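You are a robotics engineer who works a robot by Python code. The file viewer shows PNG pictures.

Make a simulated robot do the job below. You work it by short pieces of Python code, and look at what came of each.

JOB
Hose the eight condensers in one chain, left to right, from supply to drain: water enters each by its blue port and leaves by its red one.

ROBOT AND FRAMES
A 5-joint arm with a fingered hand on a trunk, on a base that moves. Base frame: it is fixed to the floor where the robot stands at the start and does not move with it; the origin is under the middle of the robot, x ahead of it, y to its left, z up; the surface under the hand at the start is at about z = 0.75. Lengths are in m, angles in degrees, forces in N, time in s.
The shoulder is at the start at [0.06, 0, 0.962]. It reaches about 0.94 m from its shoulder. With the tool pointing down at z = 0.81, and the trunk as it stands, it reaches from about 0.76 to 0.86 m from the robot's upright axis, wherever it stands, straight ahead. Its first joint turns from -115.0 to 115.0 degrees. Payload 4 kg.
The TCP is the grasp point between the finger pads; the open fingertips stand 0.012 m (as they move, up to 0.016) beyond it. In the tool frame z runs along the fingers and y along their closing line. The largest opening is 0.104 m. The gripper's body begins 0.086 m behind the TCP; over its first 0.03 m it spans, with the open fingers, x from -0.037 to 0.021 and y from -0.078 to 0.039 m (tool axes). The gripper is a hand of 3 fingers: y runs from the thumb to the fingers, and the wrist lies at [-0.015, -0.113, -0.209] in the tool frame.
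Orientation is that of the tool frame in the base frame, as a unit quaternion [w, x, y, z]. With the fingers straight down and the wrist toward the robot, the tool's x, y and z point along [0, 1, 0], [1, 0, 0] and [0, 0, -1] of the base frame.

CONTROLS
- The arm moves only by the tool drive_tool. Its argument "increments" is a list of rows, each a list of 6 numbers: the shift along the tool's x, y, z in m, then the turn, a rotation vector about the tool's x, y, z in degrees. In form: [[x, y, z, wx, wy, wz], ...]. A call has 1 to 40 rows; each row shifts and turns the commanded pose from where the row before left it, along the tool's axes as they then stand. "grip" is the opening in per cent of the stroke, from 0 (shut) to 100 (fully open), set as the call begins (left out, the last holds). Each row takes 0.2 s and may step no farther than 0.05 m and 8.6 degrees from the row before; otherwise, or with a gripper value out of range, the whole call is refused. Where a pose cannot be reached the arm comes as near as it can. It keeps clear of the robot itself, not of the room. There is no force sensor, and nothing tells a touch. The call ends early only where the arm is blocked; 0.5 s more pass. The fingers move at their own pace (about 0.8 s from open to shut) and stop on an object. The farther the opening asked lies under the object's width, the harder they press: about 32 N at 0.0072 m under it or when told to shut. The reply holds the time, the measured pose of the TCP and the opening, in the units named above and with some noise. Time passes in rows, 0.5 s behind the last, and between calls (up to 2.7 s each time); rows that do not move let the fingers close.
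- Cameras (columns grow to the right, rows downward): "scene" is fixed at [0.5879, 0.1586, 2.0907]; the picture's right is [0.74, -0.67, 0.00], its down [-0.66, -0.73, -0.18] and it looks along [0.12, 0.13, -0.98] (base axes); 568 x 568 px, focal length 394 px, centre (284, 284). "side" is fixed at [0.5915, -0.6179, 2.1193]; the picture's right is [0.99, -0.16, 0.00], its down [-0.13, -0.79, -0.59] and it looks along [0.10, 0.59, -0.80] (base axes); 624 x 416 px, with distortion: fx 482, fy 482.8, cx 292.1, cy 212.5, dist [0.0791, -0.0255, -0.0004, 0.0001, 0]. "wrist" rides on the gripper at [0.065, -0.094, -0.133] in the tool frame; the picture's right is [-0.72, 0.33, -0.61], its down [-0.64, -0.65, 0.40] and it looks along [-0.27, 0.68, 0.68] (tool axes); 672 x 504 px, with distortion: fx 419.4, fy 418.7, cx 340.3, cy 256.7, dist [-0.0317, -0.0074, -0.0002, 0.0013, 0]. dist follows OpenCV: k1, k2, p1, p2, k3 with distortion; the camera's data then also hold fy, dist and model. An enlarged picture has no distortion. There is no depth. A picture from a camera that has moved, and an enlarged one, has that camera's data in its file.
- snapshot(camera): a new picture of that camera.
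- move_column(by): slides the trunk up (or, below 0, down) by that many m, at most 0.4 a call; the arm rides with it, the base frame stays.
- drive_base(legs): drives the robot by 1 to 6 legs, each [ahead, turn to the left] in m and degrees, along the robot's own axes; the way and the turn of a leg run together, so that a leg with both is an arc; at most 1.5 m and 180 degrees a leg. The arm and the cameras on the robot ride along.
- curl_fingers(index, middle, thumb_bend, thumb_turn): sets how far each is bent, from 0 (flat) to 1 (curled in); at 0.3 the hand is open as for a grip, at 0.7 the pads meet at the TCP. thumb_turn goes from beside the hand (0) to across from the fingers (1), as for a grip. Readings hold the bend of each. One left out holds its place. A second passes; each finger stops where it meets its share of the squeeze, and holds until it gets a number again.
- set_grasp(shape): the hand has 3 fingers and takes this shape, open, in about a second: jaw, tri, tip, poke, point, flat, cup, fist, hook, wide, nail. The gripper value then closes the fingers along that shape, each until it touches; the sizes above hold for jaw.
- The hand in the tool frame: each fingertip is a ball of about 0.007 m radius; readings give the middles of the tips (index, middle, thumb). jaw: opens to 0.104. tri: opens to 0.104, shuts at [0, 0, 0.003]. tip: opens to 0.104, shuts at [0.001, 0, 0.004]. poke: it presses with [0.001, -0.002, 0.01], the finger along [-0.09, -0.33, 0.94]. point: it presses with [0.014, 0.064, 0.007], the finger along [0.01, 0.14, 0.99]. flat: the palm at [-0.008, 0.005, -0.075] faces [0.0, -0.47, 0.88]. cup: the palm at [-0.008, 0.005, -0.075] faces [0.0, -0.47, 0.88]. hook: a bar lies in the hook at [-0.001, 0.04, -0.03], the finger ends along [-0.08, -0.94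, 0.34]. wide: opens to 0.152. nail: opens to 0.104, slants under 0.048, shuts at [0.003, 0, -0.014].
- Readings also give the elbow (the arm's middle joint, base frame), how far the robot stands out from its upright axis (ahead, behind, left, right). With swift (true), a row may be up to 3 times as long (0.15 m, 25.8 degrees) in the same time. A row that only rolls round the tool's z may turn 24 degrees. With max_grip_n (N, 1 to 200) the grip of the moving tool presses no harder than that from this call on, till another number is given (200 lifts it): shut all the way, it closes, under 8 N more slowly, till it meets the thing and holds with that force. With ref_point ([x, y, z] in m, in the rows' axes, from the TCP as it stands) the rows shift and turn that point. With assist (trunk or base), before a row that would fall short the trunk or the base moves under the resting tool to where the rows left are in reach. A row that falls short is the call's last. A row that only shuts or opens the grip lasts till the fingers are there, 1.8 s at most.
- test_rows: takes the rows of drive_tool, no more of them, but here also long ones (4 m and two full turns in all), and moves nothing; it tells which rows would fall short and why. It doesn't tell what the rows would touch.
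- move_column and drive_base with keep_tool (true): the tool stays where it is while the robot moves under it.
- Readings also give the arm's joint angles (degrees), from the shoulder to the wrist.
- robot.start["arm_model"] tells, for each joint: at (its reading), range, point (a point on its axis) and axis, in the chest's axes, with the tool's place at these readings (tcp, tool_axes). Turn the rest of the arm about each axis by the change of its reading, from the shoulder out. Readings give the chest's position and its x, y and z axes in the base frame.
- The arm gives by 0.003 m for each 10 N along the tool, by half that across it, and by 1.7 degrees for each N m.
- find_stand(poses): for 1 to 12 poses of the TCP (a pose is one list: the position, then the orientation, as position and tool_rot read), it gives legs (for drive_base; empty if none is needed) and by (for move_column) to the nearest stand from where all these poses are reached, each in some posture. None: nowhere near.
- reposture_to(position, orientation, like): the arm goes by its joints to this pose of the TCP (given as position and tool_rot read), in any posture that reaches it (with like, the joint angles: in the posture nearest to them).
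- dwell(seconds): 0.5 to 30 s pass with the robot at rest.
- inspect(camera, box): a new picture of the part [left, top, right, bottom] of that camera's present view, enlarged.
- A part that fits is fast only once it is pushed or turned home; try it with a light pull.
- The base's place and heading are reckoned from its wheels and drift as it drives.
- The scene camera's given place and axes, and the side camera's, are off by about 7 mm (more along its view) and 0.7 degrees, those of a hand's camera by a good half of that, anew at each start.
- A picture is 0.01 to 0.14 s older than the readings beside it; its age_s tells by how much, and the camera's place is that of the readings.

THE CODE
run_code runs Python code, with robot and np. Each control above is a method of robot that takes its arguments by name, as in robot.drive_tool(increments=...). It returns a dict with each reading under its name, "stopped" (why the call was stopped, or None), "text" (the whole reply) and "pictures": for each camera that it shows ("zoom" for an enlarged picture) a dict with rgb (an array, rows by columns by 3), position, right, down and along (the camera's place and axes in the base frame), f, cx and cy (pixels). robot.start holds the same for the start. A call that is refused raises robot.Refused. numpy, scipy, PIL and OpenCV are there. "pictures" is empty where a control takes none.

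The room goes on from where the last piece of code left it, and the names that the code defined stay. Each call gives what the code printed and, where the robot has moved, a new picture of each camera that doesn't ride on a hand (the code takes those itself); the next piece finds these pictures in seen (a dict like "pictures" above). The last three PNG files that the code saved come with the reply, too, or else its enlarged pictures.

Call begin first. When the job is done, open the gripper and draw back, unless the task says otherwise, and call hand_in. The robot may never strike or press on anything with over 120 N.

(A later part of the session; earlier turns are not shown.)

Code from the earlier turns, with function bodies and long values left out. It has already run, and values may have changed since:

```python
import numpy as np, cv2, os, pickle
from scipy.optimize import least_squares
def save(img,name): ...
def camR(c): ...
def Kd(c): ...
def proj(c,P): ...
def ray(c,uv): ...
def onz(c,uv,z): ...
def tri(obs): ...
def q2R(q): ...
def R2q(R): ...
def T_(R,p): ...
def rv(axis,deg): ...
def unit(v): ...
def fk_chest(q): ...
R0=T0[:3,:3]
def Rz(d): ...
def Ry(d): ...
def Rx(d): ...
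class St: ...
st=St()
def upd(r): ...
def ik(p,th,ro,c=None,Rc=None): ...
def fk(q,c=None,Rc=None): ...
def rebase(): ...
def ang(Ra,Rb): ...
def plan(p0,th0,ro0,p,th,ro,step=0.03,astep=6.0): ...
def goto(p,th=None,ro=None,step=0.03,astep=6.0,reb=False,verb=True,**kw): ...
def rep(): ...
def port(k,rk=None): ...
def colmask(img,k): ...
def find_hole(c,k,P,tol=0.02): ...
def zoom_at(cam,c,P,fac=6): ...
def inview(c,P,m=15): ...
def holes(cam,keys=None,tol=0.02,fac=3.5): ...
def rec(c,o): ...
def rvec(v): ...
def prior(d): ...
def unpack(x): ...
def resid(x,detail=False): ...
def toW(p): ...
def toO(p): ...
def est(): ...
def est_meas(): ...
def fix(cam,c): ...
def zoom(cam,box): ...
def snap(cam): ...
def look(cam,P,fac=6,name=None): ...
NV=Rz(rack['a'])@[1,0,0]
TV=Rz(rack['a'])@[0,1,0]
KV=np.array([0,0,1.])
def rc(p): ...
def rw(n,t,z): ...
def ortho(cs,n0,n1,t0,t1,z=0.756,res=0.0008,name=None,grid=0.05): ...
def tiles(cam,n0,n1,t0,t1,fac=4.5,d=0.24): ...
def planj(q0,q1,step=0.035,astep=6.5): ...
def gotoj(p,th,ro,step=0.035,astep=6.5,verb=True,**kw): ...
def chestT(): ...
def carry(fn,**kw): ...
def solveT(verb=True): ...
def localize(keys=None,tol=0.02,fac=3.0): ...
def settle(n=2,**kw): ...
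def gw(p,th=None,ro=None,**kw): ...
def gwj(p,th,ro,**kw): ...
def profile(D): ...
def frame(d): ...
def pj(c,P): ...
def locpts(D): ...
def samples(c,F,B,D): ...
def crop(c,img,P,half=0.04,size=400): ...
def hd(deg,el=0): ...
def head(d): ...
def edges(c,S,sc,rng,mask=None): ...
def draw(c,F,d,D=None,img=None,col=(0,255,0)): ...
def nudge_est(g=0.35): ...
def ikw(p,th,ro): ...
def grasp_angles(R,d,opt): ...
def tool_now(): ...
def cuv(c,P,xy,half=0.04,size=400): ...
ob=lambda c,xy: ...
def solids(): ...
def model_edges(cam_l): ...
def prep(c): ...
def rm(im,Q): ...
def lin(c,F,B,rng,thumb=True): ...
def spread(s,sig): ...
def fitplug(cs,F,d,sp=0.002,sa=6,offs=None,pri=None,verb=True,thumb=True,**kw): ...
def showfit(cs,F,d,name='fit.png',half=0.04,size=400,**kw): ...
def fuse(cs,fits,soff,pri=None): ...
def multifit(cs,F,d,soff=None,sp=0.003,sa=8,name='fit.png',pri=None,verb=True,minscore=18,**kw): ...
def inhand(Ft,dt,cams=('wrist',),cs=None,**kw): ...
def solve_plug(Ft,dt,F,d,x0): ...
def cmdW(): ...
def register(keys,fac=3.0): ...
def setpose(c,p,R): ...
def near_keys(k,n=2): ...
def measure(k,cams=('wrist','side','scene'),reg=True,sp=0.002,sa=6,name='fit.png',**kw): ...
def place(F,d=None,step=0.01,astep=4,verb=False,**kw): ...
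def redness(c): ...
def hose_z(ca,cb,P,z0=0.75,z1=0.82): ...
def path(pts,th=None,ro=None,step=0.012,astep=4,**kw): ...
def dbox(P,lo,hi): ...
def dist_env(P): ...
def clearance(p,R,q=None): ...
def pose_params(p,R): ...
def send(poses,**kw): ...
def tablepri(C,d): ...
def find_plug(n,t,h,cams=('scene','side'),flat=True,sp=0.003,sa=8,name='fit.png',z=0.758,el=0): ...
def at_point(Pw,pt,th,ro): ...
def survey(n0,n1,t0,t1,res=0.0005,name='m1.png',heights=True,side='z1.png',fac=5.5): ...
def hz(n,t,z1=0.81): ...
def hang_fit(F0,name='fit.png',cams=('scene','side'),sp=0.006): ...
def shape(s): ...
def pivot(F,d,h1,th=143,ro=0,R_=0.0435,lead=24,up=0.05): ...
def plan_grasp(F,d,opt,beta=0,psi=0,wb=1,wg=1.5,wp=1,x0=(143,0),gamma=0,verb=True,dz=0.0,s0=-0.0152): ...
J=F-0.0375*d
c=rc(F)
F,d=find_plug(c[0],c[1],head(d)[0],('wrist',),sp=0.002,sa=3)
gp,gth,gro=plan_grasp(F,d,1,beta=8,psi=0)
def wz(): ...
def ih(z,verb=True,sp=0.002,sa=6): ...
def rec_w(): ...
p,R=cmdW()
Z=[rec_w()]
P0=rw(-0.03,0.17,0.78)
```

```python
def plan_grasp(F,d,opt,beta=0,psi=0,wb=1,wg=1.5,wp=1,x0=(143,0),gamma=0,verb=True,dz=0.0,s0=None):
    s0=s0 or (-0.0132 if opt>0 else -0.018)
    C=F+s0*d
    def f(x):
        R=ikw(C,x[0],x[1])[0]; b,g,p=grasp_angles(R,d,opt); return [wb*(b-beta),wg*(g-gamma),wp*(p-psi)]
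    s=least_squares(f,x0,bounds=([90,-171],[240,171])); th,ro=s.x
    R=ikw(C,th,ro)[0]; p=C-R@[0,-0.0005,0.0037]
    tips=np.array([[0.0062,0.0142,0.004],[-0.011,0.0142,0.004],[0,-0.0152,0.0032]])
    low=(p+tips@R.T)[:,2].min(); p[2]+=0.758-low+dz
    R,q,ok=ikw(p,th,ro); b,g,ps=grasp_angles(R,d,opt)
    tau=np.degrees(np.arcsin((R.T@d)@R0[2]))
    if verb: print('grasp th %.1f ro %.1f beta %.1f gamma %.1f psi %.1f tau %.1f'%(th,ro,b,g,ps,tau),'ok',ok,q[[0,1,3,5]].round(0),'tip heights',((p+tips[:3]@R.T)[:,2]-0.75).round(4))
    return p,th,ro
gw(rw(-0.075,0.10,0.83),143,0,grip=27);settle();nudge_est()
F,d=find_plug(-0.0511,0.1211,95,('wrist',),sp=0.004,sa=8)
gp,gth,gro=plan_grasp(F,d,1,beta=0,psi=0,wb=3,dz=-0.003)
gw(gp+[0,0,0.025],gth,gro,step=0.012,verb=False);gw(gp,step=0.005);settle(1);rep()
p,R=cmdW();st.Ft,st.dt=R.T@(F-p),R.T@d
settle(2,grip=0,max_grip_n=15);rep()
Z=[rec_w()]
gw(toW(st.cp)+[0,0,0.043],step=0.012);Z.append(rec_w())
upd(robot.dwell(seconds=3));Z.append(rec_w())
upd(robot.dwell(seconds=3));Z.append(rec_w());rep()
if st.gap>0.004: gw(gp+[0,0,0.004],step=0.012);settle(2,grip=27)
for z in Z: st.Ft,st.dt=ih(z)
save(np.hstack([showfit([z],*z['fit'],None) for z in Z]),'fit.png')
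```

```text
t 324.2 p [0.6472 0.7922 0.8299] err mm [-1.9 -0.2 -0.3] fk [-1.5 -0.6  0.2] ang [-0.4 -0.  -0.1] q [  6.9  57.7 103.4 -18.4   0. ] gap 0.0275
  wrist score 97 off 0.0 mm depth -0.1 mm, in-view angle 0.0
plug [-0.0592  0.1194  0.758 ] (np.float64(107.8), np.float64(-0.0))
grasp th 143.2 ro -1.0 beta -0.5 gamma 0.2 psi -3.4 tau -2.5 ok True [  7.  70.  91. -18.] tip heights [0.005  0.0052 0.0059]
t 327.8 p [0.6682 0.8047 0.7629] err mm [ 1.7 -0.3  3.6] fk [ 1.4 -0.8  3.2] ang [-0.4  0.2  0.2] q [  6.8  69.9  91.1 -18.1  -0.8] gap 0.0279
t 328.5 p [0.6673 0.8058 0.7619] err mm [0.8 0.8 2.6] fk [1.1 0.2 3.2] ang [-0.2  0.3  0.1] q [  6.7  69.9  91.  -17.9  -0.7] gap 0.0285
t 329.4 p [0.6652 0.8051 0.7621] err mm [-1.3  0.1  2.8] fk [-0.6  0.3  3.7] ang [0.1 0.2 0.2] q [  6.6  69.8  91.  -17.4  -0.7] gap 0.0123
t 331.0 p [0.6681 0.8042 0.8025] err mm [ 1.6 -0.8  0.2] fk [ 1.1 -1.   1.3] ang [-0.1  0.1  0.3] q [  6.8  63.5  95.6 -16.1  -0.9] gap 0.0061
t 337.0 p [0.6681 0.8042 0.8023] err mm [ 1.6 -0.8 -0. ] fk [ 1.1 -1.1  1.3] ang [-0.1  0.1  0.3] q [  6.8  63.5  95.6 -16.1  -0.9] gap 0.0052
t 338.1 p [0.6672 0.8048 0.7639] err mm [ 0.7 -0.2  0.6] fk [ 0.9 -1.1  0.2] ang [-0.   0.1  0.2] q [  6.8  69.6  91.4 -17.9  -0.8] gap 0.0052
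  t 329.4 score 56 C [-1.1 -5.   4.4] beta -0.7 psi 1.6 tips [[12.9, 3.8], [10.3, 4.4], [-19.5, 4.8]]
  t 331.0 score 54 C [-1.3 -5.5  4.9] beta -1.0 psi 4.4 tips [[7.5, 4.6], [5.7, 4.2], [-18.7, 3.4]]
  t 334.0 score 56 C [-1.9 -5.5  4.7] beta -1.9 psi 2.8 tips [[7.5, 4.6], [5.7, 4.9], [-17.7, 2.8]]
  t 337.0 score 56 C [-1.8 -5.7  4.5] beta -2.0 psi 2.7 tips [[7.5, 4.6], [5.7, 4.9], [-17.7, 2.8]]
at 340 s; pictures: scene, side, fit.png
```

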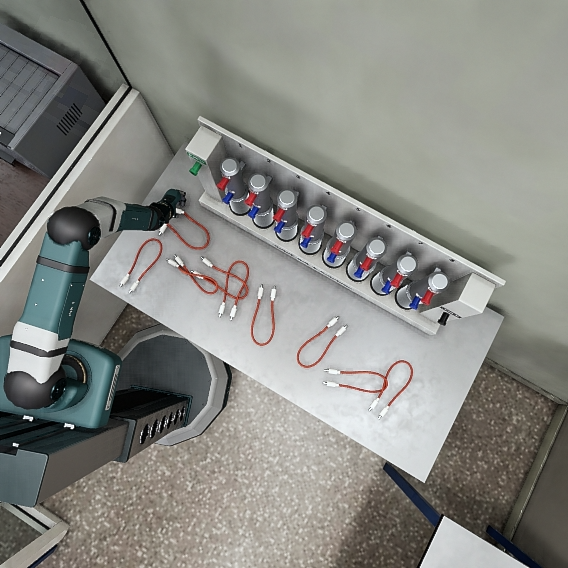

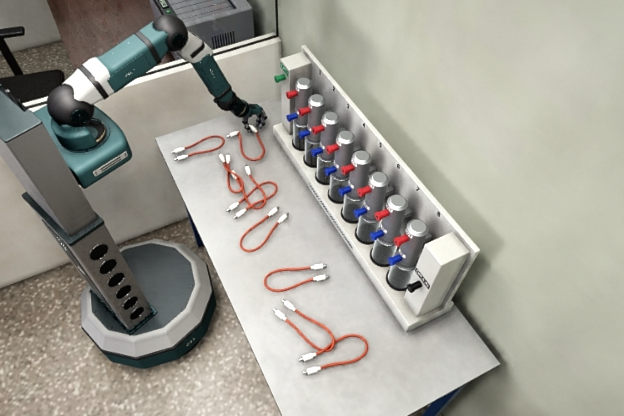

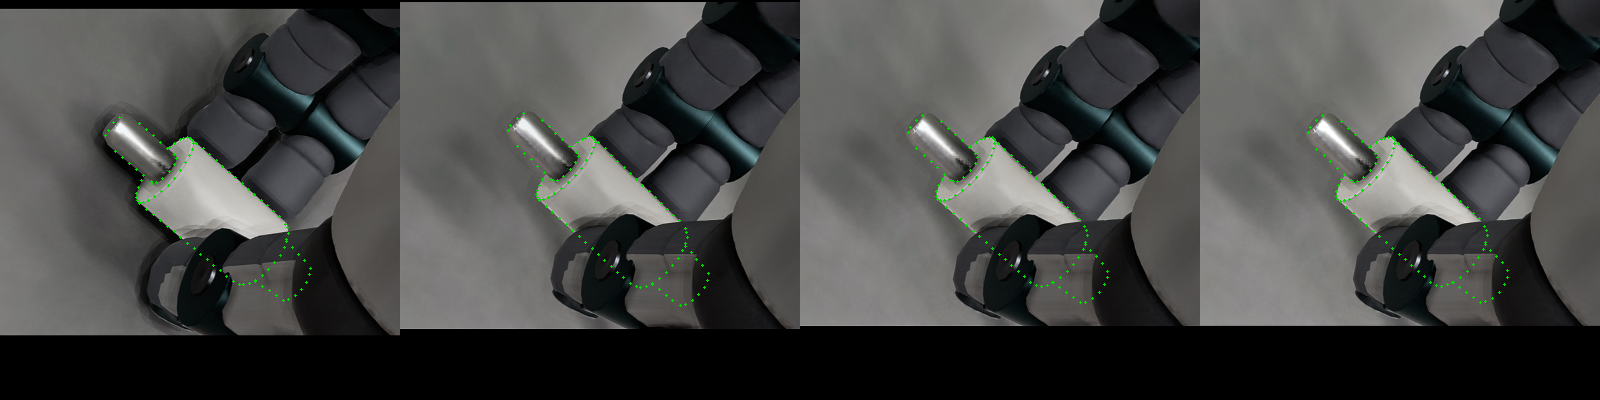

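```python
def pick_here(n,t,h,opt=1,beta=0,psi=0,force=32,g=27,x0=(143,0),sp=0.004,sa=8,dz=-0.0025,wb=3,**kw):
    F,d=find_plug(n,t,h,('wrist',),sp=sp,sa=sa)
    if st.scores[0]<35: raise ValueError('poor fit')
    gp,gth,gro=plan_grasp(F,d,opt,beta=beta,psi=psi,wb=wb,dz=dz,x0=x0,**kw);st.gp=gp
    gw(gp+[0,0,0.025],gth,gro,step=0.015,verb=False,grip=g);gw(gp,step=0.005,verb=False);rep()
    p,R=cmdW();st.Ft,st.dt=R.T@(F-p-[0,0,0.003]),R.T@d
    settle(3,grip=0,max_grip_n=15);rep()
    gw(gp+[0,0,0.012],step=0.005,verb=False);settle(2,grip=0,max_grip_n=force)
    z=rec_w();st.Ft,st.dt=ih(z,sp=0.003);return z
gw(rw(-0.075,0.10,0.83),143,0,grip=27);settle();nudge_est()
Z=[pick_here(-0.062,0.119,107)]
b0=st.dt[2]
for p in (rw(-0.09,0.1,0.87),rw(-0.11,0.1,0.96),rw(-0.11,0.1,1.06),None,None):
    if p is None: upd(robot.dwell(seconds=2))
    else: gw(p,step=0.02,verb=False)
    z=rec_w();Z.append(z);st.Ft,st.dt=ih(z)
    if abs(st.dt[2]-b0)>0.14 or st.score<25: print('slipping');break
save(np.hstack([showfit([z],*z['fit'],None,size=300) for z in Z]),'fit.png')
look('side',rw(-0.11,0.1,0.92),3.2,'z1.png');rep()
```

```text
t 340.7 p [0.6487 0.7918 0.8299] err mm [-0.4 -0.6 -0.3] fk [ 0.4 -0.8  0.8] ang [-0.  -0.1  0.1] q [  7.   57.7 103.1 -18.    0. ] gap 0.0284
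  wrist score 100 off 0.1 mm depth -0.7 mm, in-view angle 0.0
plug [-0.0631  0.118   0.7581] (np.float64(105.0), np.float64(-0.0))
grasp th 143.0 ro -0.4 beta -0.2 gamma 0.0 psi -1.2 tau -0.9 ok True [  7.  70.  92. -19.] tip heights [0.0055 0.0056 0.0063]
t 344.0 p [0.6629 0.8016 0.7627] err mm [ 0.2 -0.5  3. ] fk [ 1.1 -0.2  2.9] ang [-0.2  0.1  0. ] q [  6.8  69.5  92.4 -19.1  -0.5] gap 0.0285
t 345.1 p [0.6633 0.8021 0.7629] err mm [ 0.6 -0.   3.2] fk [1.7 0.4 3.3] ang [-0.3 -0.   0. ] q [  6.8  69.5  92.3 -19.1  -0.4] gap 0.0102
  t 347.0 score 57 C [-3.2 -0.4  3.8] beta 0.9 psi -10.7 tips [[9.4, 4.4], [10.4, 3.3], [-12.5, 2.1]]
  t 348.8 score 51 C [-2.3 -1.   4.6] beta 2.1 psi 0.7 tips [[9.5, 3.4], [7.5, 1.8], [-13.0, 2.8]]
  t 350.3 score 57 C [-1.9 -0.7  4.5] beta 2.7 psi 1.0 tips [[10.8, 4.3], [8.0, 2.7], [-13.2, 3.7]]
  t 352.7 score 49 C [-2.4 -0.2  4.4] beta 1.6 psi -2.8 tips [[10.6, 5.8], [9.0, 2.9], [-11.6, 1.3]]
  t 355.6 score 54 C [-2.6 -0.3  4.3] beta 1.9 psi -2.0 tips [[10.9, 4.7], [9.0, 2.9], [-13.6, 1.8]]
  t 357.6 score 54 C [-2.7 -0.5  3.8] beta 1.5 psi -3.5 tips [[10.0, 4.7], [10.7, 2.9], [-12.0, 2.3]]
t 357.6 p [0.616  0.7804 1.0618] err mm [ 0.3 -1.7  1.6] fk [ 0.8 -0.2  2.1] ang [-0.3 -0.   0.1] q [  6.1  22.3 116.4   4.   -0.2] gap 0.0054
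at 358 s; pictures: scene, side, fit.png, z1.png
```

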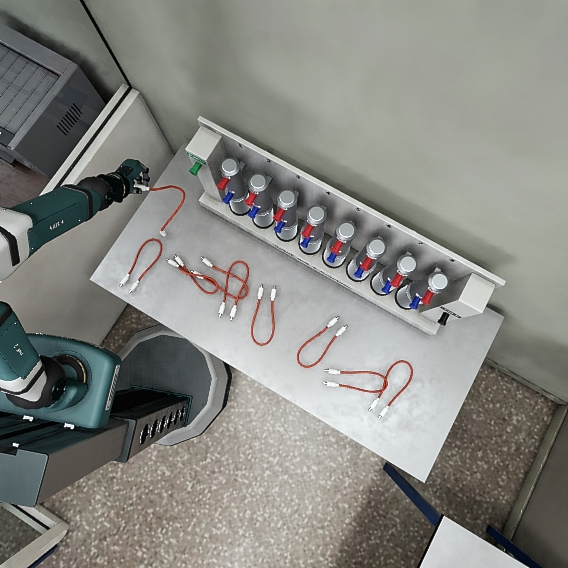

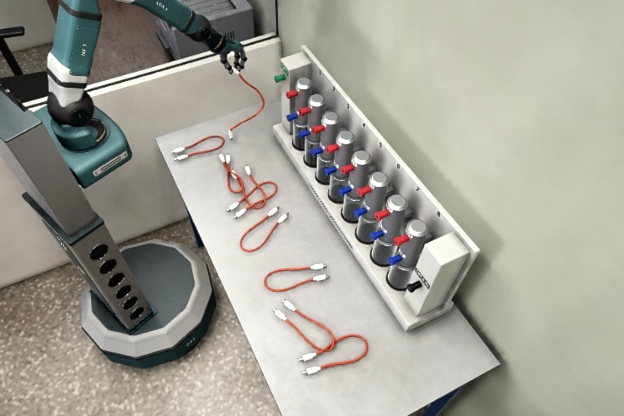

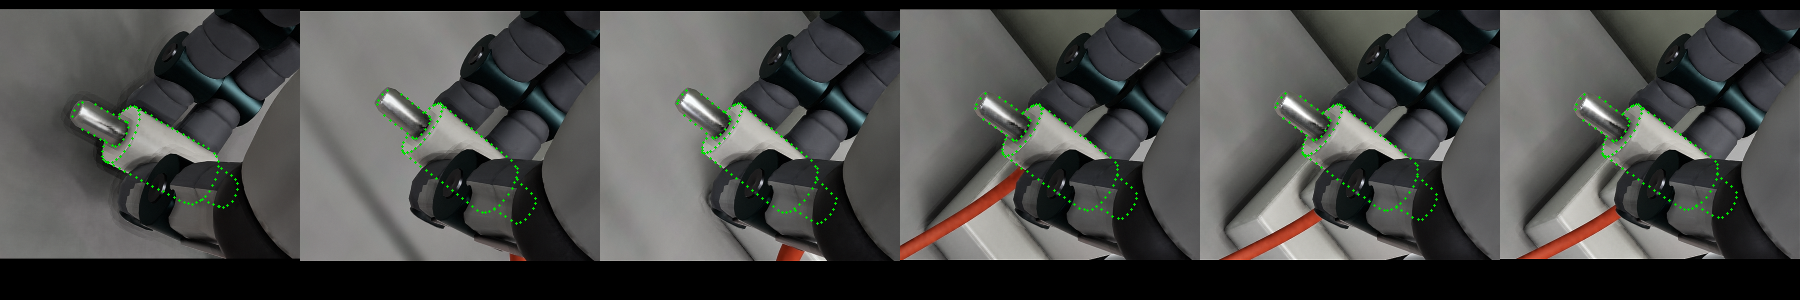

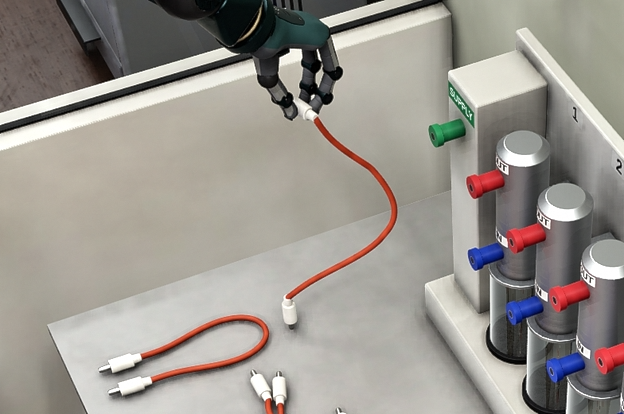

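```python
p_,th_,ro_,q_,ok=solve_plug(st.Ft,st.dt,port('sup')-0.07*NV,NV,(180,90));print(th_,ro_,q_,ok)
gw(p_,th_,ro_,astep=5,step=0.015)
z=rec_w();st.Ft,st.dt=ih(z)
place(port('sup')-0.026*NV);settle(1);rep();print(st.worst)
zw=rec_w();zw2=look('wrist',port('sup'),2.2,'z1.png');zd=look('side',port('sup')-0.02*NV,7);zs=look('scene',port('sup')-0.02*NV,7)
pc,Rc_=cmdW()
F,d=multifit([zw,zd,zs],pc+Rc_@st.Ft,Rc_@st.dt,[0.001,0.0003,0.0003],0.002,6)
print(rc(F+0.014*d)-rc(port('sup')),head(d),[ (rc(f[0]+0.014*f[1])-rc(port('sup')),head(f[1])) for f in st.fits])
```

```text
180.88959565233398 94.7436225733459 [19.2137 35.0816  0.     91.2686  0.     54.5394 94.7436] True
t 362.3 p [0.6713 0.6897 1.0526] err mm [-0.7 -2.  -0.9] fk [-0.5 -1.2  1. ] ang [-0.1  0.4  0.1] q [19.3 34.8 91.6 54.3 94.8] gap 0.0055
  t 362.3 score 33 C [-3.3  0.2  4.8] beta 1.7 psi -3.6 tips [[10.0, 4.7], [10.7, 2.9], [-12.0, 2.3]]
t 365.5 p [0.7128 0.7045 1.0559] err mm [-1.8 -0.2  1.2] fk [-1.7 -0.6  0.9] ang [-0.1  0.1 -0. ] q [19.3 41.5 79.6 59.7 94.8] gap 0.0055
(0.0278, 'f1', 'r1')
  wrist score 32 off 1.5 mm depth 0.5 mm, in-view angle 0.4
  side score 18 off 0.4 mm depth 1.0 mm, in-view angle -0.4
  scene score 22 off 0.3 mm depth 1.5 mm, in-view angle -0.3
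[-0.0129  0.0001  0.0022] (np.float64(-0.7), np.float64(1.4)) [(array([-0.0118, -0.0001,  0.0032]), (np.float64(-0.6), np.float64(5.6))), (array([-0.013 , -0.0003,  0.0027]), (np.float64(-3.8), np.float64(3.6))), (array([-0.0135, -0.0027,  0.0073]), (np.float64(-8.1), np.float64(15.8)))]
at 366 s; pictures: scene, side, z1.png, fit.png
```

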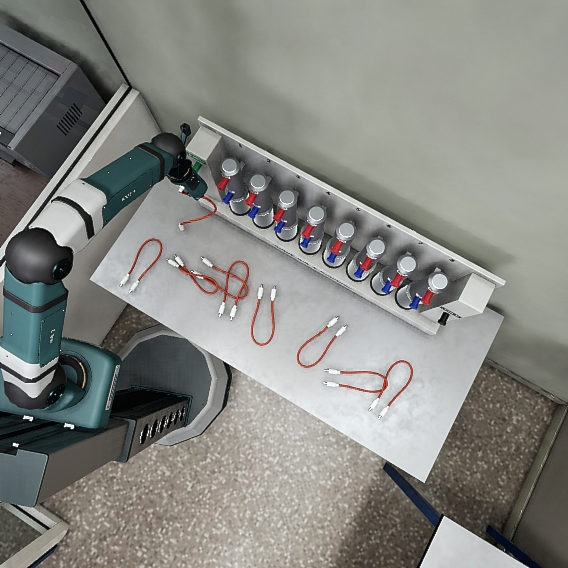

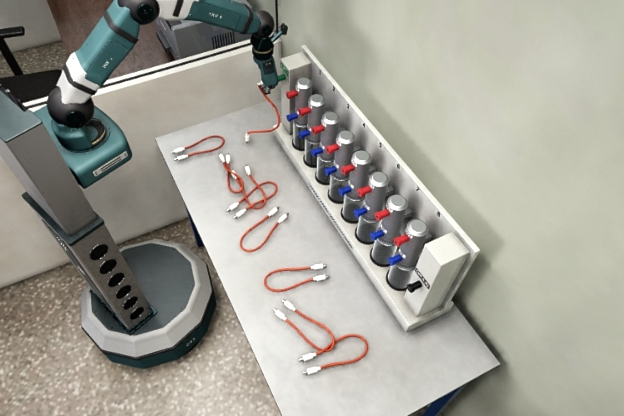

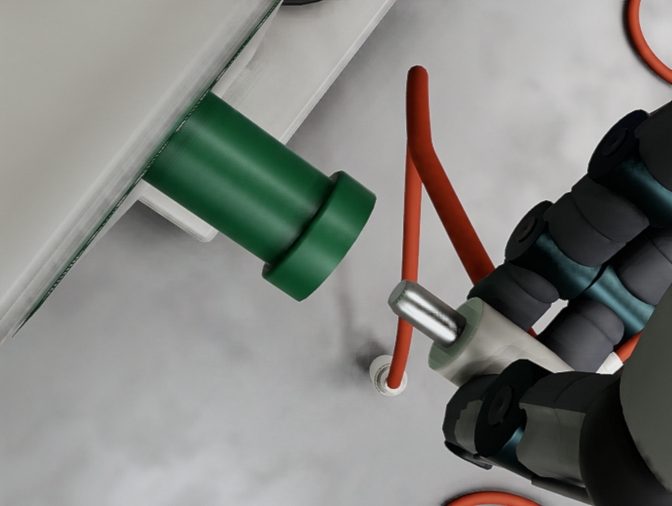

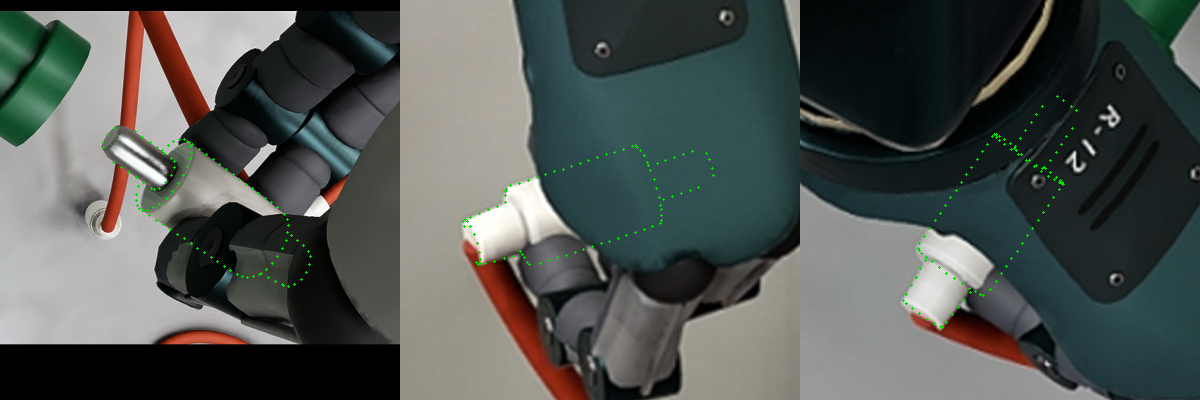

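```python
PD=dict(rf=0.012,lf=0.007,rb=0.010)
def portmask(c,k):
    key='pm'+k[0]
    if key not in c:
        if k=='drain': m=np.clip((75-c['rgb'].astype(np.float32).mean(-1))/40,0,1)
        else:
            m=colmask(c['rgb'],k).astype(np.float32)
            if k[0]=='r':
                f=c['rgb'].astype(np.float32); m=m*(f[...,1]<f[...,2]*1.15+4)
            m=np.clip(m/0.22,0,1)
        c[key]=cv2.GaussianBlur(m.astype(np.float32),(0,0),0.8)
    return c[key]
def port_edges(cam_l,D):
    X=[];Tn=[];Ou=[];rho=np.hypot(cam_l[1],cam_l[2]);p0=np.arctan2(cam_l[2],cam_l[1])
    for s0,s1,r,key in [(0.0007,D['lf']-0.0007,D['rf'],'rf'),(D['lf']+0.002,0.024,D['rb'],'rb')]:
        for sg in (-1,1):
            ph=p0+sg*np.arccos(min(1,r/rho));u=np.array([0,np.cos(ph),np.sin(ph)])
            for s in np.arange(s0,s1,0.001): X.append([s,r*u[1],r*u[2]]);Tn.append([1,0,0]);Ou.append(u)
    for s,face in ((0,-1),(D['lf'],1)):
        for ph in np.linspace(0,2*np.pi,72,endpoint=False):
            u=np.array([0,np.cos(ph),np.sin(ph)]);x=np.array([s,0,0])+D['rf']*u;v=cam_l-x;sv=u@v>0;fv=face*v[0]>0
            if sv!=fv: X.append(x);Tn.append([0,-u[2],u[1]]);Ou.append(u if fv else [face,0,0])
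    return np.array(X,float),np.array(Tn,float),np.array(Ou,float)
BR=np.array([NV,TV,KV]).T
def port_obs(c,k,rng,D=None):
    D=D or PD;P0=port(k);X,Tn,Ou=port_edges(BR.T@(c['position']-P0),D);W=P0+X@BR.T
    P=pj(c,W);T2=pj(c,W+1e-4*Tn@BR.T)-P;T2/=np.linalg.norm(T2,axis=1)[:,None]+1e-12
    N=np.c_[T2[:,1],-T2[:,0]];N*=np.sign(((pj(c,W+1e-4*Ou@BR.T)-P)*N).sum(1)+1e-12)[:,None]
    sc=c['f']/((P0-c['position'])@c['along']);ts=np.arange(-rng*sc-3,rng*sc+3,0.5);Q=P[:,None]+ts[None,:,None]*N[:,None]
    V=rm(portmask(c,k),Q);cr=(V[:,:-1]>=0.5)&(V[:,1:]<0.5);i=np.where(cr,np.abs(ts[:-1])[None],1e9).argmin(1);a=np.arange(len(P));ok=cr[a,i]
    prep(c);G=np.linalg.norm(rm(c['gx'],Q)*N[:,0,None,None]+rm(c['gy'],Q)*N[:,1,None,None],axis=-1)
    idx=np.clip(i[:,None]+np.arange(-3,5)[None],0,len(ts)-1);g=G[a[:,None],idx]**3;off=(g*ts[idx]).sum(1)/(g.sum(1)+1e-9)
    H,Wd=c['rgb'].shape[:2];E=P+off[:,None]*N;ok&=(E[:,0]>4)&(E[:,0]<Wd-5)&(E[:,1]>4)&(E[:,1]<H-5)
    return W[ok],E[ok],N[ok],sc
def reg_ports(zk,D=None,verb=True,sp=0.001,sa=0.15):
    """zk: list of (wrist zoom, [ports]) from one pose; returns corrected tool pose"""
    tp,tR=zk[0][0].setdefault('tool0',zk[0][0]['tool']);x=np.zeros(6)
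    for rng in (0.004,0.002,0.001,0.0006):
        for z,ks in zk: setpose(z,tp+x[:3],tR@rvec(x[3:]))
        obs=[(z,port_obs(z,k,rng,D)) for z,ks in zk for k in ks];obs=[o for o in obs if len(o[1][0])>=8]
        if not obs: print('  no port seen');return tp,tR,0
        def f(x):
            res=[]
            for z,(W,E,N,sc) in obs:
                setpose(z,tp+x[:3],tR@rvec(x[3:]));r=((pj(z,W)-E)*N).sum(1)/(0.00012*sc);fs=max(1,rng/0.0006)
                res.append(np.sign(r)*fs*np.sqrt(np.log1p((r/fs)**2))*0.5)
            return np.concatenate(res+[x[:3]/sp,x[3:]/np.radians(sa)])
        s=least_squares(f,x,x_scale=[1e-3]*6);x=s.x
    r=s.fun[:-6];n=int((np.abs(r)<0.45).sum())
    if verb: print('  reg inliers %d/%d'%(n,len(r)),'shift',(np.array([x[:3]@NV,x[:3]@TV,x[2]])*1e3).round(1),np.degrees(x[3:]).round(2),'rms %.2f'%np.sqrt(np.mean(r**2)))
    p,R=tp+x[:3],tR@rvec(x[3:])
    for z,ks in zk: setpose(z,p,R)
    return p,R,n
for D in [dict(rf=a,lf=b,rb=c) for a,b,c in [(0.012,0.007,0.010),(0.012,0.008,0.010),(0.012,0.007,0.0095),(0.012,0.008,0.0095),(0.012,0.0075,0.0098)]]:
    print(D);reg_ports([(zw2,['sup'])],D)
# check the sizes in the calibrated fixed views
zz=look('side',port('r2'),7)
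for k in ('r2','b2','r3'):
    W,E,N,sc=port_obs(zz,k,0.002);X=(W-port(k))@BR;e=((E-pj(zz,W))*N).sum(1)/sc*1e3;r=np.hypot(X[:,1],X[:,2])
    print(k,'flange side',np.median(e[(r>0.011)&(X[:,0]>0.0003)&(X[:,0]<0.0067)]).round(2),'front',np.median(e[X[:,0]<0.0003]).round(2),'barrel',np.median(e[r<0.011]).round(2))
```

```text
{'rf': 0.012, 'lf': 0.007, 'rb': 0.01}
  reg inliers 38/86 shift [-0.8  0.1  2.4] [ 0.01  0.04 -0.03] rms 0.64
{'rf': 0.012, 'lf': 0.008, 'rb': 0.01}
  reg inliers 32/77 shift [-0.9  0.2  2.1] [ 0.    0.03 -0.01] rms 0.70
{'rf': 0.012, 'lf': 0.007, 'rb': 0.0095}
  reg inliers 70/86 shift [-0.7  0.   3. ] [ 0.01  0.04 -0.05] rms 0.37
{'rf': 0.012, 'lf': 0.008, 'rb': 0.0095}
  reg inliers 60/76 shift [-0.7  0.1  2.9] [ 0.01  0.03 -0.04] rms 0.41
{'rf': 0.012, 'lf': 0.0075, 'rb': 0.0098}
  reg inliers 40/88 shift [-0.7  0.   3.1] [ 0.01  0.06 -0.04] rms 0.62
r2 flange side -0.11 front -0.39 barrel -0.47
b2 flange side 0.01 front -0.31 barrel -0.53
r3 flange side -0.07 front -0.37 barrel -0.39
at 367 s; pictures: 538_zoom.png
```

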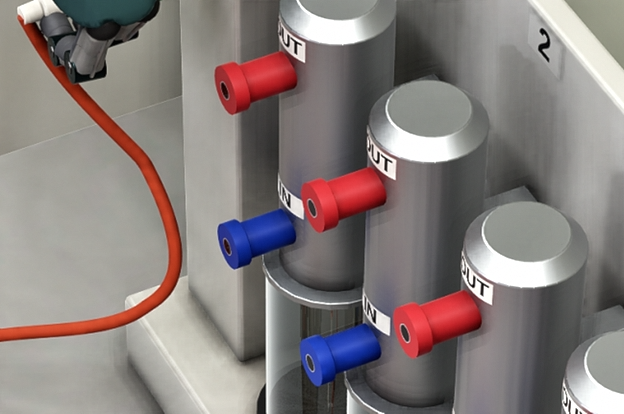

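```python
PD=dict(rf=0.01187,lf=0.007,rb=0.00943)
_pe0=port_edges
def port_edges(cam_l,D):
    X,Tn,Ou=_pe0(cam_l-[0.0004,0,0],D);return X+[0.0004,0,0],Tn,Ou
p,R,n=reg_ports([(zw2,['sup'])],sp=0.0006)
setpose(zw,p,R);zw['wmin']=75
def tiprep(F,d,k):
    e=F+0.014*d-port(k);r=F-0.0375*d-port(k);return 'tip (n,t,z) %s rear (t,z) %s dir %s'%(np.round([e@NV*1e3,e@TV*1e3,e[2]*1e3],1),np.round([r@TV*1e3,r[2]*1e3],1),np.array(head(d)))
for i in range(2):
    F1,d1=fitplug([zw],F,d,0.002,5);print(tiprep(F1,d1,'sup'))
    F1,d1=fitplug([zd,zs],F,d,0.002,5);print(tiprep(F1,d1,'sup'))
    F1,d1=fitplug([zd,zs,zw],F,d,0.0015,4,offs=[0.0002,0.0002,0.0003]);print(tiprep(F1,d1,'sup'))
showfit([zw,zd,zs],F1,d1,half=0.033,size=500);
```

```text
reg inliers 65/86 shift [-0.6  0.1  1.2] [ 0.01  0.05 -0.05] rms 0.39
fit score [48.2] offs [[-0.0, 0.0]]
tip (n,t,z) [-13.6   0.1   3.4] rear (t,z) [0.6 0.4] dir [-0.6  3.3]
fit score [19.1, 18.6] offs [[-0.0, 0.0], [0.0, 0.0]]
tip (n,t,z) [-13.9  -2.7   4.4] rear (t,z) [0.7 1.5] dir [-3.7  3.2]
fit score [18.7, 19.0, 46.0] offs [[0.0, 0.0], [-0.1, -0.0], [0.0, -0.2]]
tip (n,t,z) [-13.5   0.    1.8] rear (t,z) [0.4 1.8] dir [-0.4  0. ]
fit score [48.2] offs [[0.0, -0.0]]
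tip (n,t,z) [-13.6   0.1   3.4] rear (t,z) [0.6 0.4] dir [-0.6  3.3]
fit score [19.1, 18.6] offs [[-0.0, 0.0], [-0.0, 0.0]]
tip (n,t,z) [-13.9  -2.7   4.4] rear (t,z) [0.7 1.5] dir [-3.8  3.2]
fit score [18.3, 19.2, 46.1] offs [[-0.0, 0.0], [-0.1, -0.0], [-0.0, -0.2]]
tip (n,t,z) [-13.4   0.    1.8] rear (t,z) [0.4 1.8] dir [-0.4 -0. ]
at 367 s; pictures: fit.png
```

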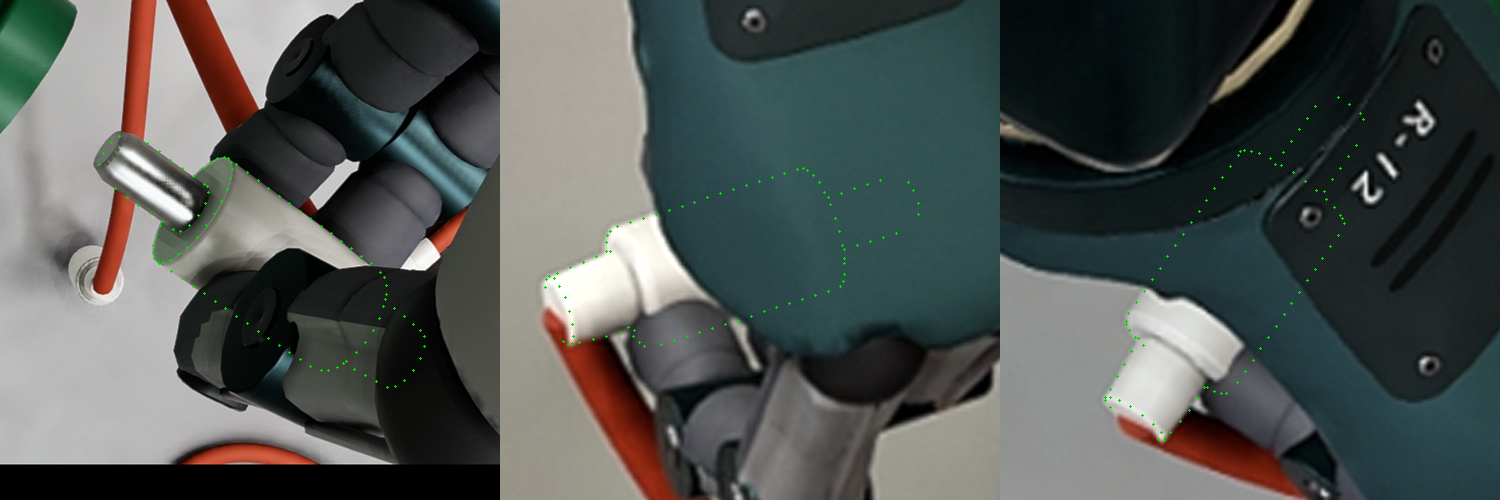

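```python
def measure(k,cams=('side','scene'),sp=0.0015,sa=4,name='fit.png',regkeys=None,setst=True,fixedmin=8):
    pc,Rc_=cmdW();F=pc+Rc_@st.Ft;d=Rc_@st.dt
    zw=look('wrist',F+0.0*d,3.2);zw['wmin']=75;rk=regkeys or [k]
    zp=look('wrist',np.mean([port(m) for m in rk],0)+0.005*NV,2.6 if len(rk)==1 else 1.5)
    fx=[look(c,F-0.012*d,7) for c in cams]
    p,R,n=reg_ports([(zp,rk)],sp=0.0007);setpose(zw,p,R)
    Fw,dw=fitplug([zw],p+R@(st.Ftm if st.Ftm is not None else st.Ft),R@st.dt,sp*1.3,sa*1.3,verb=False);sw=st.score
    print('  wrist %.0f'%sw,tiprep(Fw,dw,k))
    if fx: F,d=fitplug(fx+[zw],Fw,dw,sp,sa,offs=[0.0002]*len(fx)+[0.0003 if n>20 else 0.001])
    else: F,d=Fw,dw
    if name: save(np.hstack([showfit([c],F,d,None,half=0.036,size=420) for c in [zw]+fx]),name)
    st.zp=zp;st.zw=zw;st.sw=sw
    if setst:
        st.Ft,st.dt=Rc_.T@(F-pc),Rc_.T@d;st.Ftm=R.T@(F-p)
    dt=R.T@d;C=R.T@(F-p)-0.0152*dt
    print('t %.1f'%st.r['clock'],tiprep(F,d,k),'| hand C',(C*1e3).round(1),'beta %.1f psi %.1f'%(np.degrees(np.arcsin(dt[2])),np.degrees(np.arcsin(dt[1]))),'gap',st.gap)
    st.F,st.d=F,d
    return F,d
def tip_to(k,n,dt_=0,dz=0,**kw): return place(port(k)+(n-0.014)*NV+dt_*TV+dz*KV,**kw)
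st.Ftm=None
Fm=(F1*2+F)/3+[0,0,0.0004];dm=unit(d1+[0,0,0.02]);pc,Rc_=cmdW();st.Ft,st.dt=Rc_.T@(Fm-pc),Rc_.T@dm
tip_to('sup',-0.0035,step=0.004);settle(1);rep()
measure('sup');save(st.zp['rgb'],'z1.png')
```

```text
t 368.2 p [0.7233 0.7075 1.0512] err mm [-0.8  0.2 -1.5] fk [-0.9 -1.   0.5] ang [ 0.1  0.4 -0. ] q [19.4 43.9 75.7 61.9 94.7] gap 0.0055
  reg inliers 55/88 shift [-0.7 -0.2  1.9] [ 0.01  0.07 -0.02] rms 0.50
  wrist 45 tip (n,t,z) [-3.  -0.   0.2] rear (t,z) [-0.5 -1.3] dir [0.5 1.7]
fit score [19.0, 20.5, 46.0] offs [[0.1, -0.1], [-0.1, 0.1], [-0.1, -0.1]]
t 368.2 tip (n,t,z) [-2.8 -0.1  0.3] rear (t,z) [-0.5 -1.3] dir [0.5 1.8] | hand C [-2.6  0.1  5.1] beta -0.2 psi -5.4 gap 0.0055
at 368 s; pictures: scene, side, fit.png, z1.png
```

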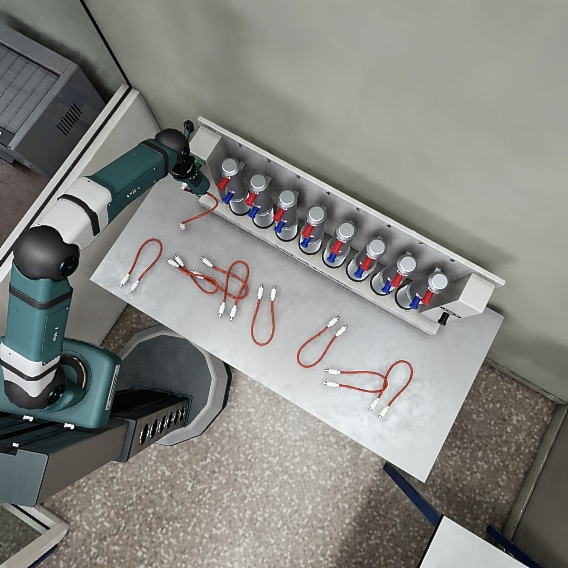

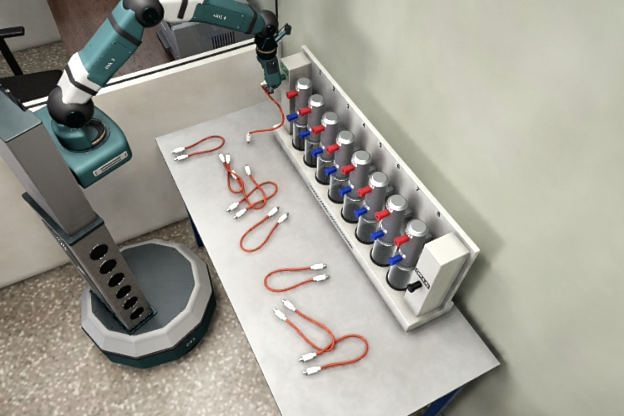

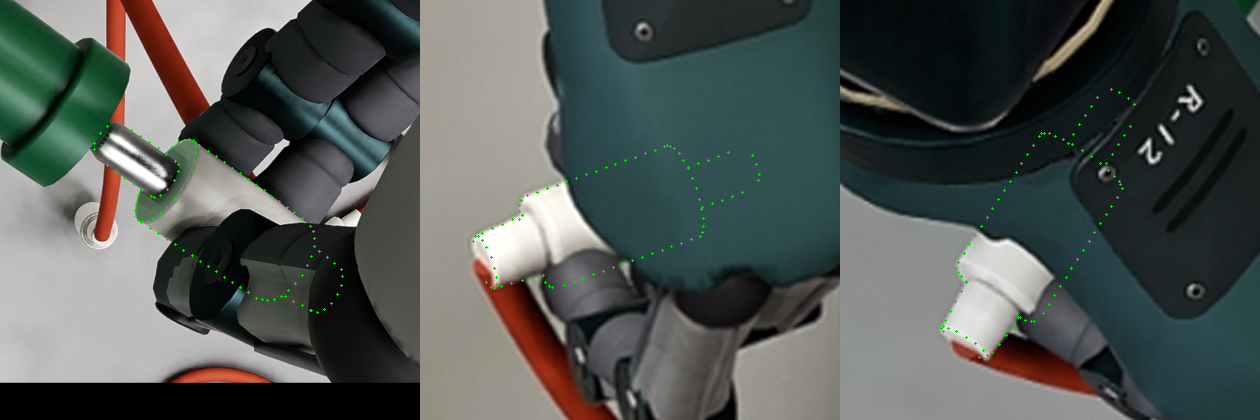

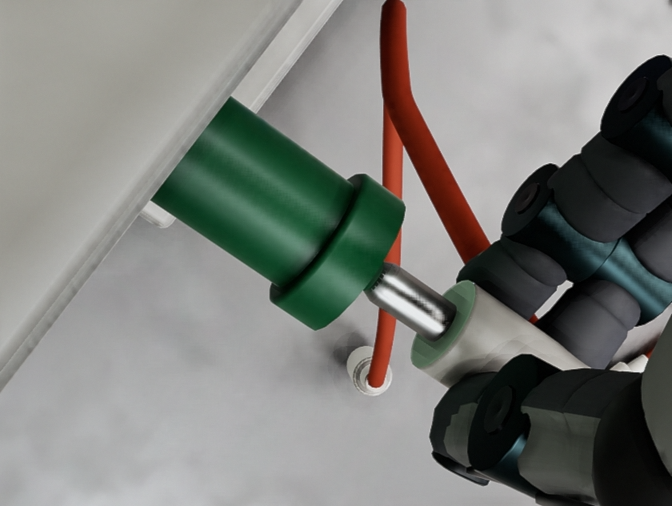

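```python
def slide(dn,dt_=0,dz=0,step=0.002,**kw):
    return gw(toW(st.cp)+dn*NV+dt_*TV+dz*KV,step=step,verb=False,**kw)
def lag():
    e=st.T[:3,:3]@((st.p+fk(st.q)[0])/2-st.cp);return np.round([e@NV*1e3,e@TV*1e3,e[2]*1e3],1),ang(st.cR,st.R).round(1)
print(lag())
slide(0.0065,dz=0.0003);print(lag())
F,d=measure('sup',name='fit1.png')
if (F+0.014*d-port('sup'))@NV>0.002:
    slide(0.006);print(lag());F,d=measure('sup',name='fit2.png')
```

```text
(array([-0.9, -0.1, -0.5]), array([ 0.1,  0.4, -0. ]))
(array([-1.4, -0.6, -0.3]), array([0.1, 0.5, 0.1]))
  reg inliers 50/86 shift [-0.3  0.5  1.7] [ 0.01  0.04 -0.02] rms 0.51
  wrist 34 tip (n,t,z) [ 5.4 -0.1  5. ] rear (t,z) [-0.  -8.6] dir [-0.  15.3]
fit score [21.3, 23.1, 36.7] offs [[0.1, 0.0], [-0.1, -0.0], [0.1, 0.0]]
t 369.7 tip (n,t,z) [ 3.3 -0.1 -0.1] rear (t,z) [ 0.  -1.4] dir [-0.1  1.4] | hand C [-2.9  0.3  5.4] beta -0.2 psi -4.7 gap 0.0055
(array([-2.5, -0.3, -0.3]), array([-0. ,  0.3,  0.3]))
  reg inliers 47/81 shift [0.  0.4 1.3] [ 0.01  0.03 -0.04] rms 0.54
  wrist 34 tip (n,t,z) [ 8.3 -0.1  0.1] rear (t,z) [ 0.4 -1.3] dir [-0.5  1.6]
fit score [20.1, 24.4, 32.9] offs [[0.1, 0.0], [0.0, 0.0], [0.0, 0.2]]
t 370.8 tip (n,t,z) [ 8.   0.1 -0.3] rear (t,z) [0.4 0.1] dir [-0.4 -0.4] | hand C [-3.1 -0.5  4.7] beta 1.0 psi -3.6 gap 0.0054
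at 371 s; pictures: scene, side, fit1.png, fit2.png
```

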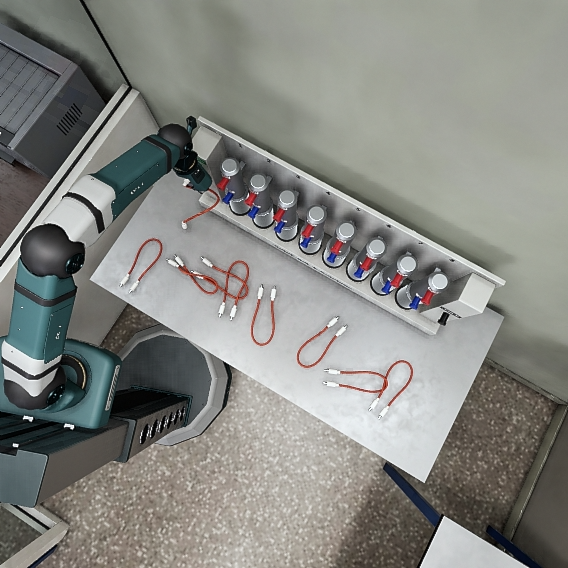

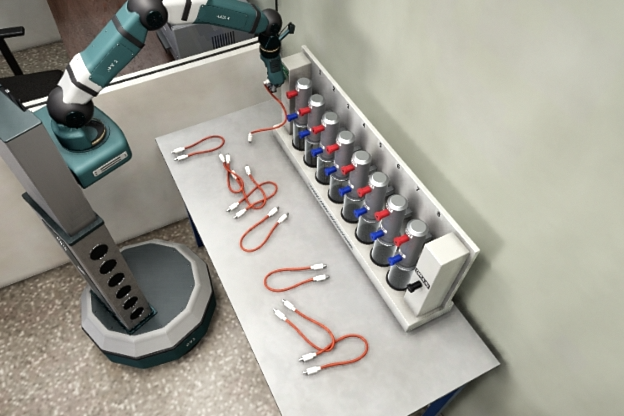

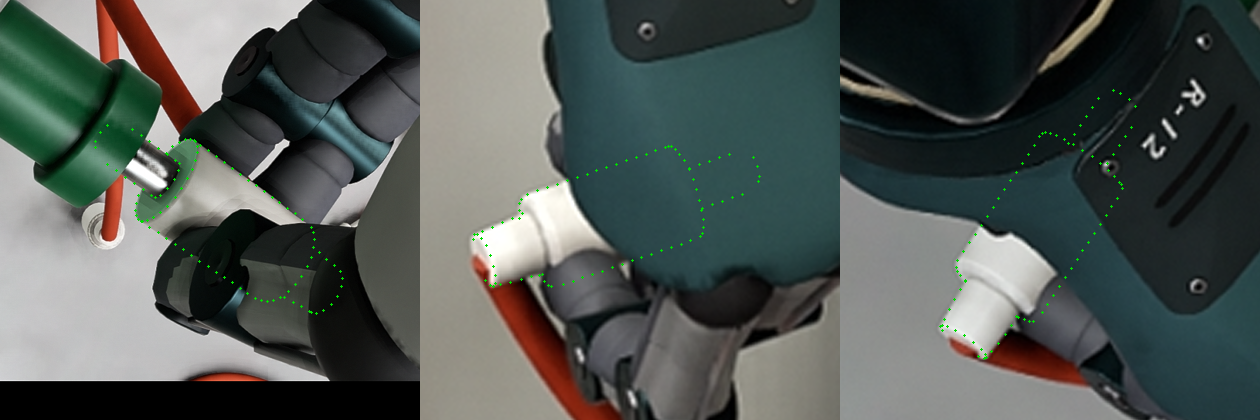

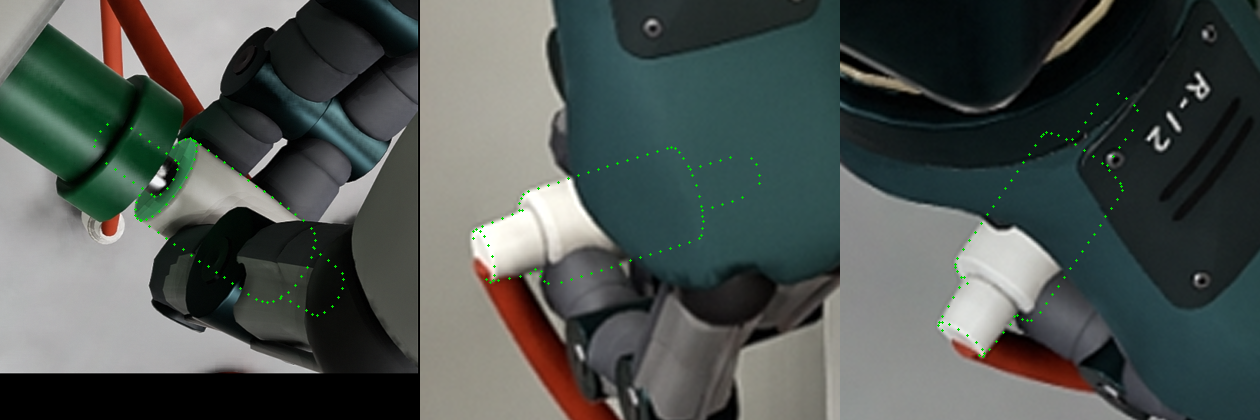

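```python
for dn in (0.004,0.003,0.002):
    slide(dn);print(lag());F,d=measure('sup',name='fit1.png',sa=3)
    if (F+0.014*d-port('sup'))@NV>0.0138: break
save(st.zp['rgb'],'z1.png')
```

```text
(array([-4.8, -0.4,  1.5]), array([-0. ,  0.1,  0.2]))
  reg inliers 49/77 shift [0.3 0.2 1.2] [ 0.01  0.02 -0.03] rms 0.46
  wrist 33 tip (n,t,z) [10.  -0.3  1.9] rear (t,z) [-0.1  1.7] dir [-0.2  0.2]
fit score [22.6, 22.8, 32.6] offs [[0.0, -0.0], [-0.0, -0.0], [0.1, 0.0]]
t 371.3 tip (n,t,z) [ 9.  -0.1 -0.4] rear (t,z) [-0.4  0.3] dir [ 0.3 -0.7] | hand C [-4.   0.7  5.8] beta 1.6 psi -3.9 gap 0.0054
(array([-6.2, -1.2, -0.4]), array([ 0. , -0.1,  0.4]))
  reg inliers 19/78 shift [1.3 0.6 0. ] [-0.   -0.03 -0.01] rms 0.72
  wrist 32 tip (n,t,z) [11.6 -0.3 -2.1] rear (t,z) [-1. -2.] dir [ 0.7 -0.2]
fit score [21.2, 22.6, 31.7] offs [[0.1, 0.1], [-0.1, -0.1], [1.1, 1.4]]
t 372.0 tip (n,t,z) [10.3  0.1 -0.9] rear (t,z) [-0.5 -0.6] dir [ 0.7 -0.3] | hand C [-5.4 -1.   4.2] beta 1.2 psi -4.6 gap 0.0054
(array([-4.8, -1.1,  0.3]), array([ 0. , -0.1,  0.4]))
  reg inliers 48/79 shift [-0.3  1.   0.6] [ 0.   -0.01 -0.05] rms 0.55
  wrist 22 tip (n,t,z) [11.9 -0.2 -1.6] rear (t,z) [0.  2.2] dir [-0.2 -4.2]
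fit score [21.4, 23.2, 21.6] offs [[-0.0, -0.0], [-0.2, 0.0], [-0.0, -0.5]]
t 372.5 tip (n,t,z) [13.6 -0.5  1.1] rear (t,z) [-0.3 -0.6] dir [-0.3  2. ] | hand C [-3.8 -0.3  4. ] beta -1.1 psi -5.2 gap 0.0054
at 373 s; pictures: scene, side, fit1.png, z1.png
```

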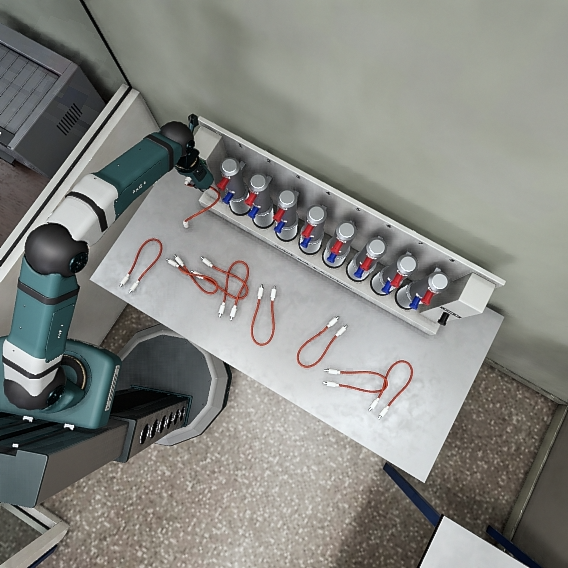

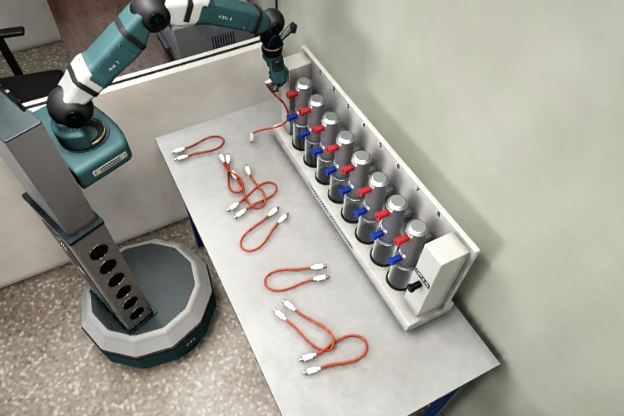

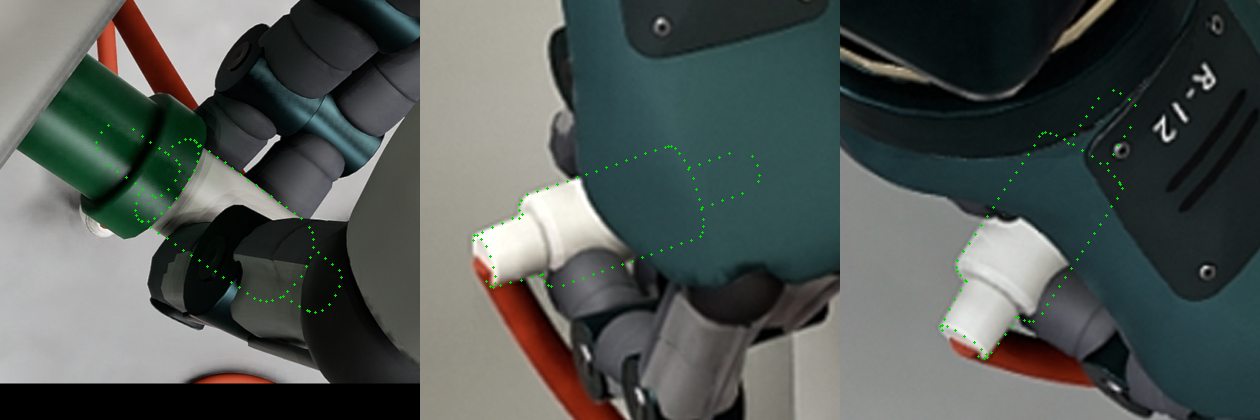

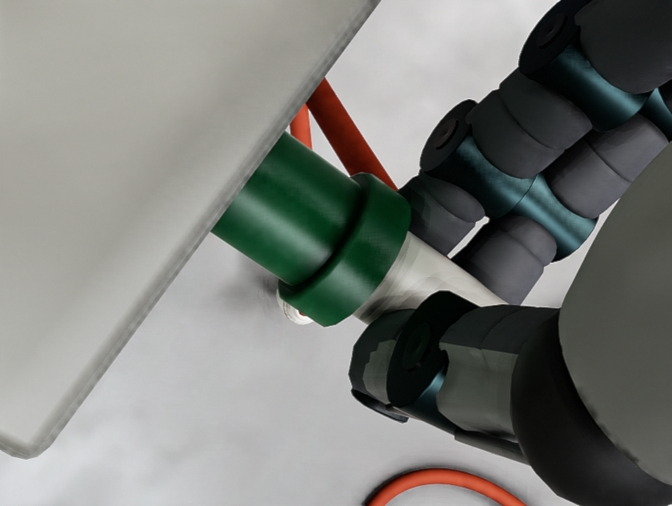

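```python
def depth(k,cams=('side','scene'),n0=0.0135,name=None,verb=True):
    F=port(k)+(n0-0.014)*NV;cs=[look(c,F-0.015*NV,7) for c in cams]
    pr=lambda C,d: (((C-port(k))@TV)**2+(C[:,2]-port(k)[2])**2)/0.0008**2+((d@TV)**2+d[:,2]**2)/0.04**2
    F,d=fitplug(cs,F,NV,0.003,2,pri=pr,verb=False)
    if name: showfit(cs,F,d,name)
    if verb: print('  depth',k,'score %.0f'%st.score,tiprep(F,d,k),'lag',*lag())
    return (F+0.014*d-port(k))@NV
depth('sup');slide(0.0015);depth('sup')
slide(-0.005);depth('sup');slide(-0.0035);depth('sup',name='fit.png')
```

```text
depth sup score 45 tip (n,t,z) [13.8 -0.2 -0.1] rear (t,z) [-0.4 -0.3] dir [0.2 0.3] lag [-4.8 -1.1  0.3] [ 0.  -0.1  0.4]
  depth sup score 45 tip (n,t,z) [14.1 -0.4  0.1] rear (t,z) [0. 0.] dir [-0.5  0.1] lag [-5.6 -0.6  0.7] [ 0.  -0.1  0.4]
  depth sup score 46 tip (n,t,z) [14.1 -0.1 -0.1] rear (t,z) [ 0.2 -0.1] dir [-0.3  0. ] lag [-1.9 -0.6 -0.2] [-0.   0.2  0.2]
  depth sup score 44 tip (n,t,z) [14.1 -0.4  0. ] rear (t,z) [0.5 0.4] dir [-1.  -0.4] lag [ 0.2 -0.2 -0.5] [0.2 0.5 0.1]
at 375 s; pictures: scene, side, fit.png
```

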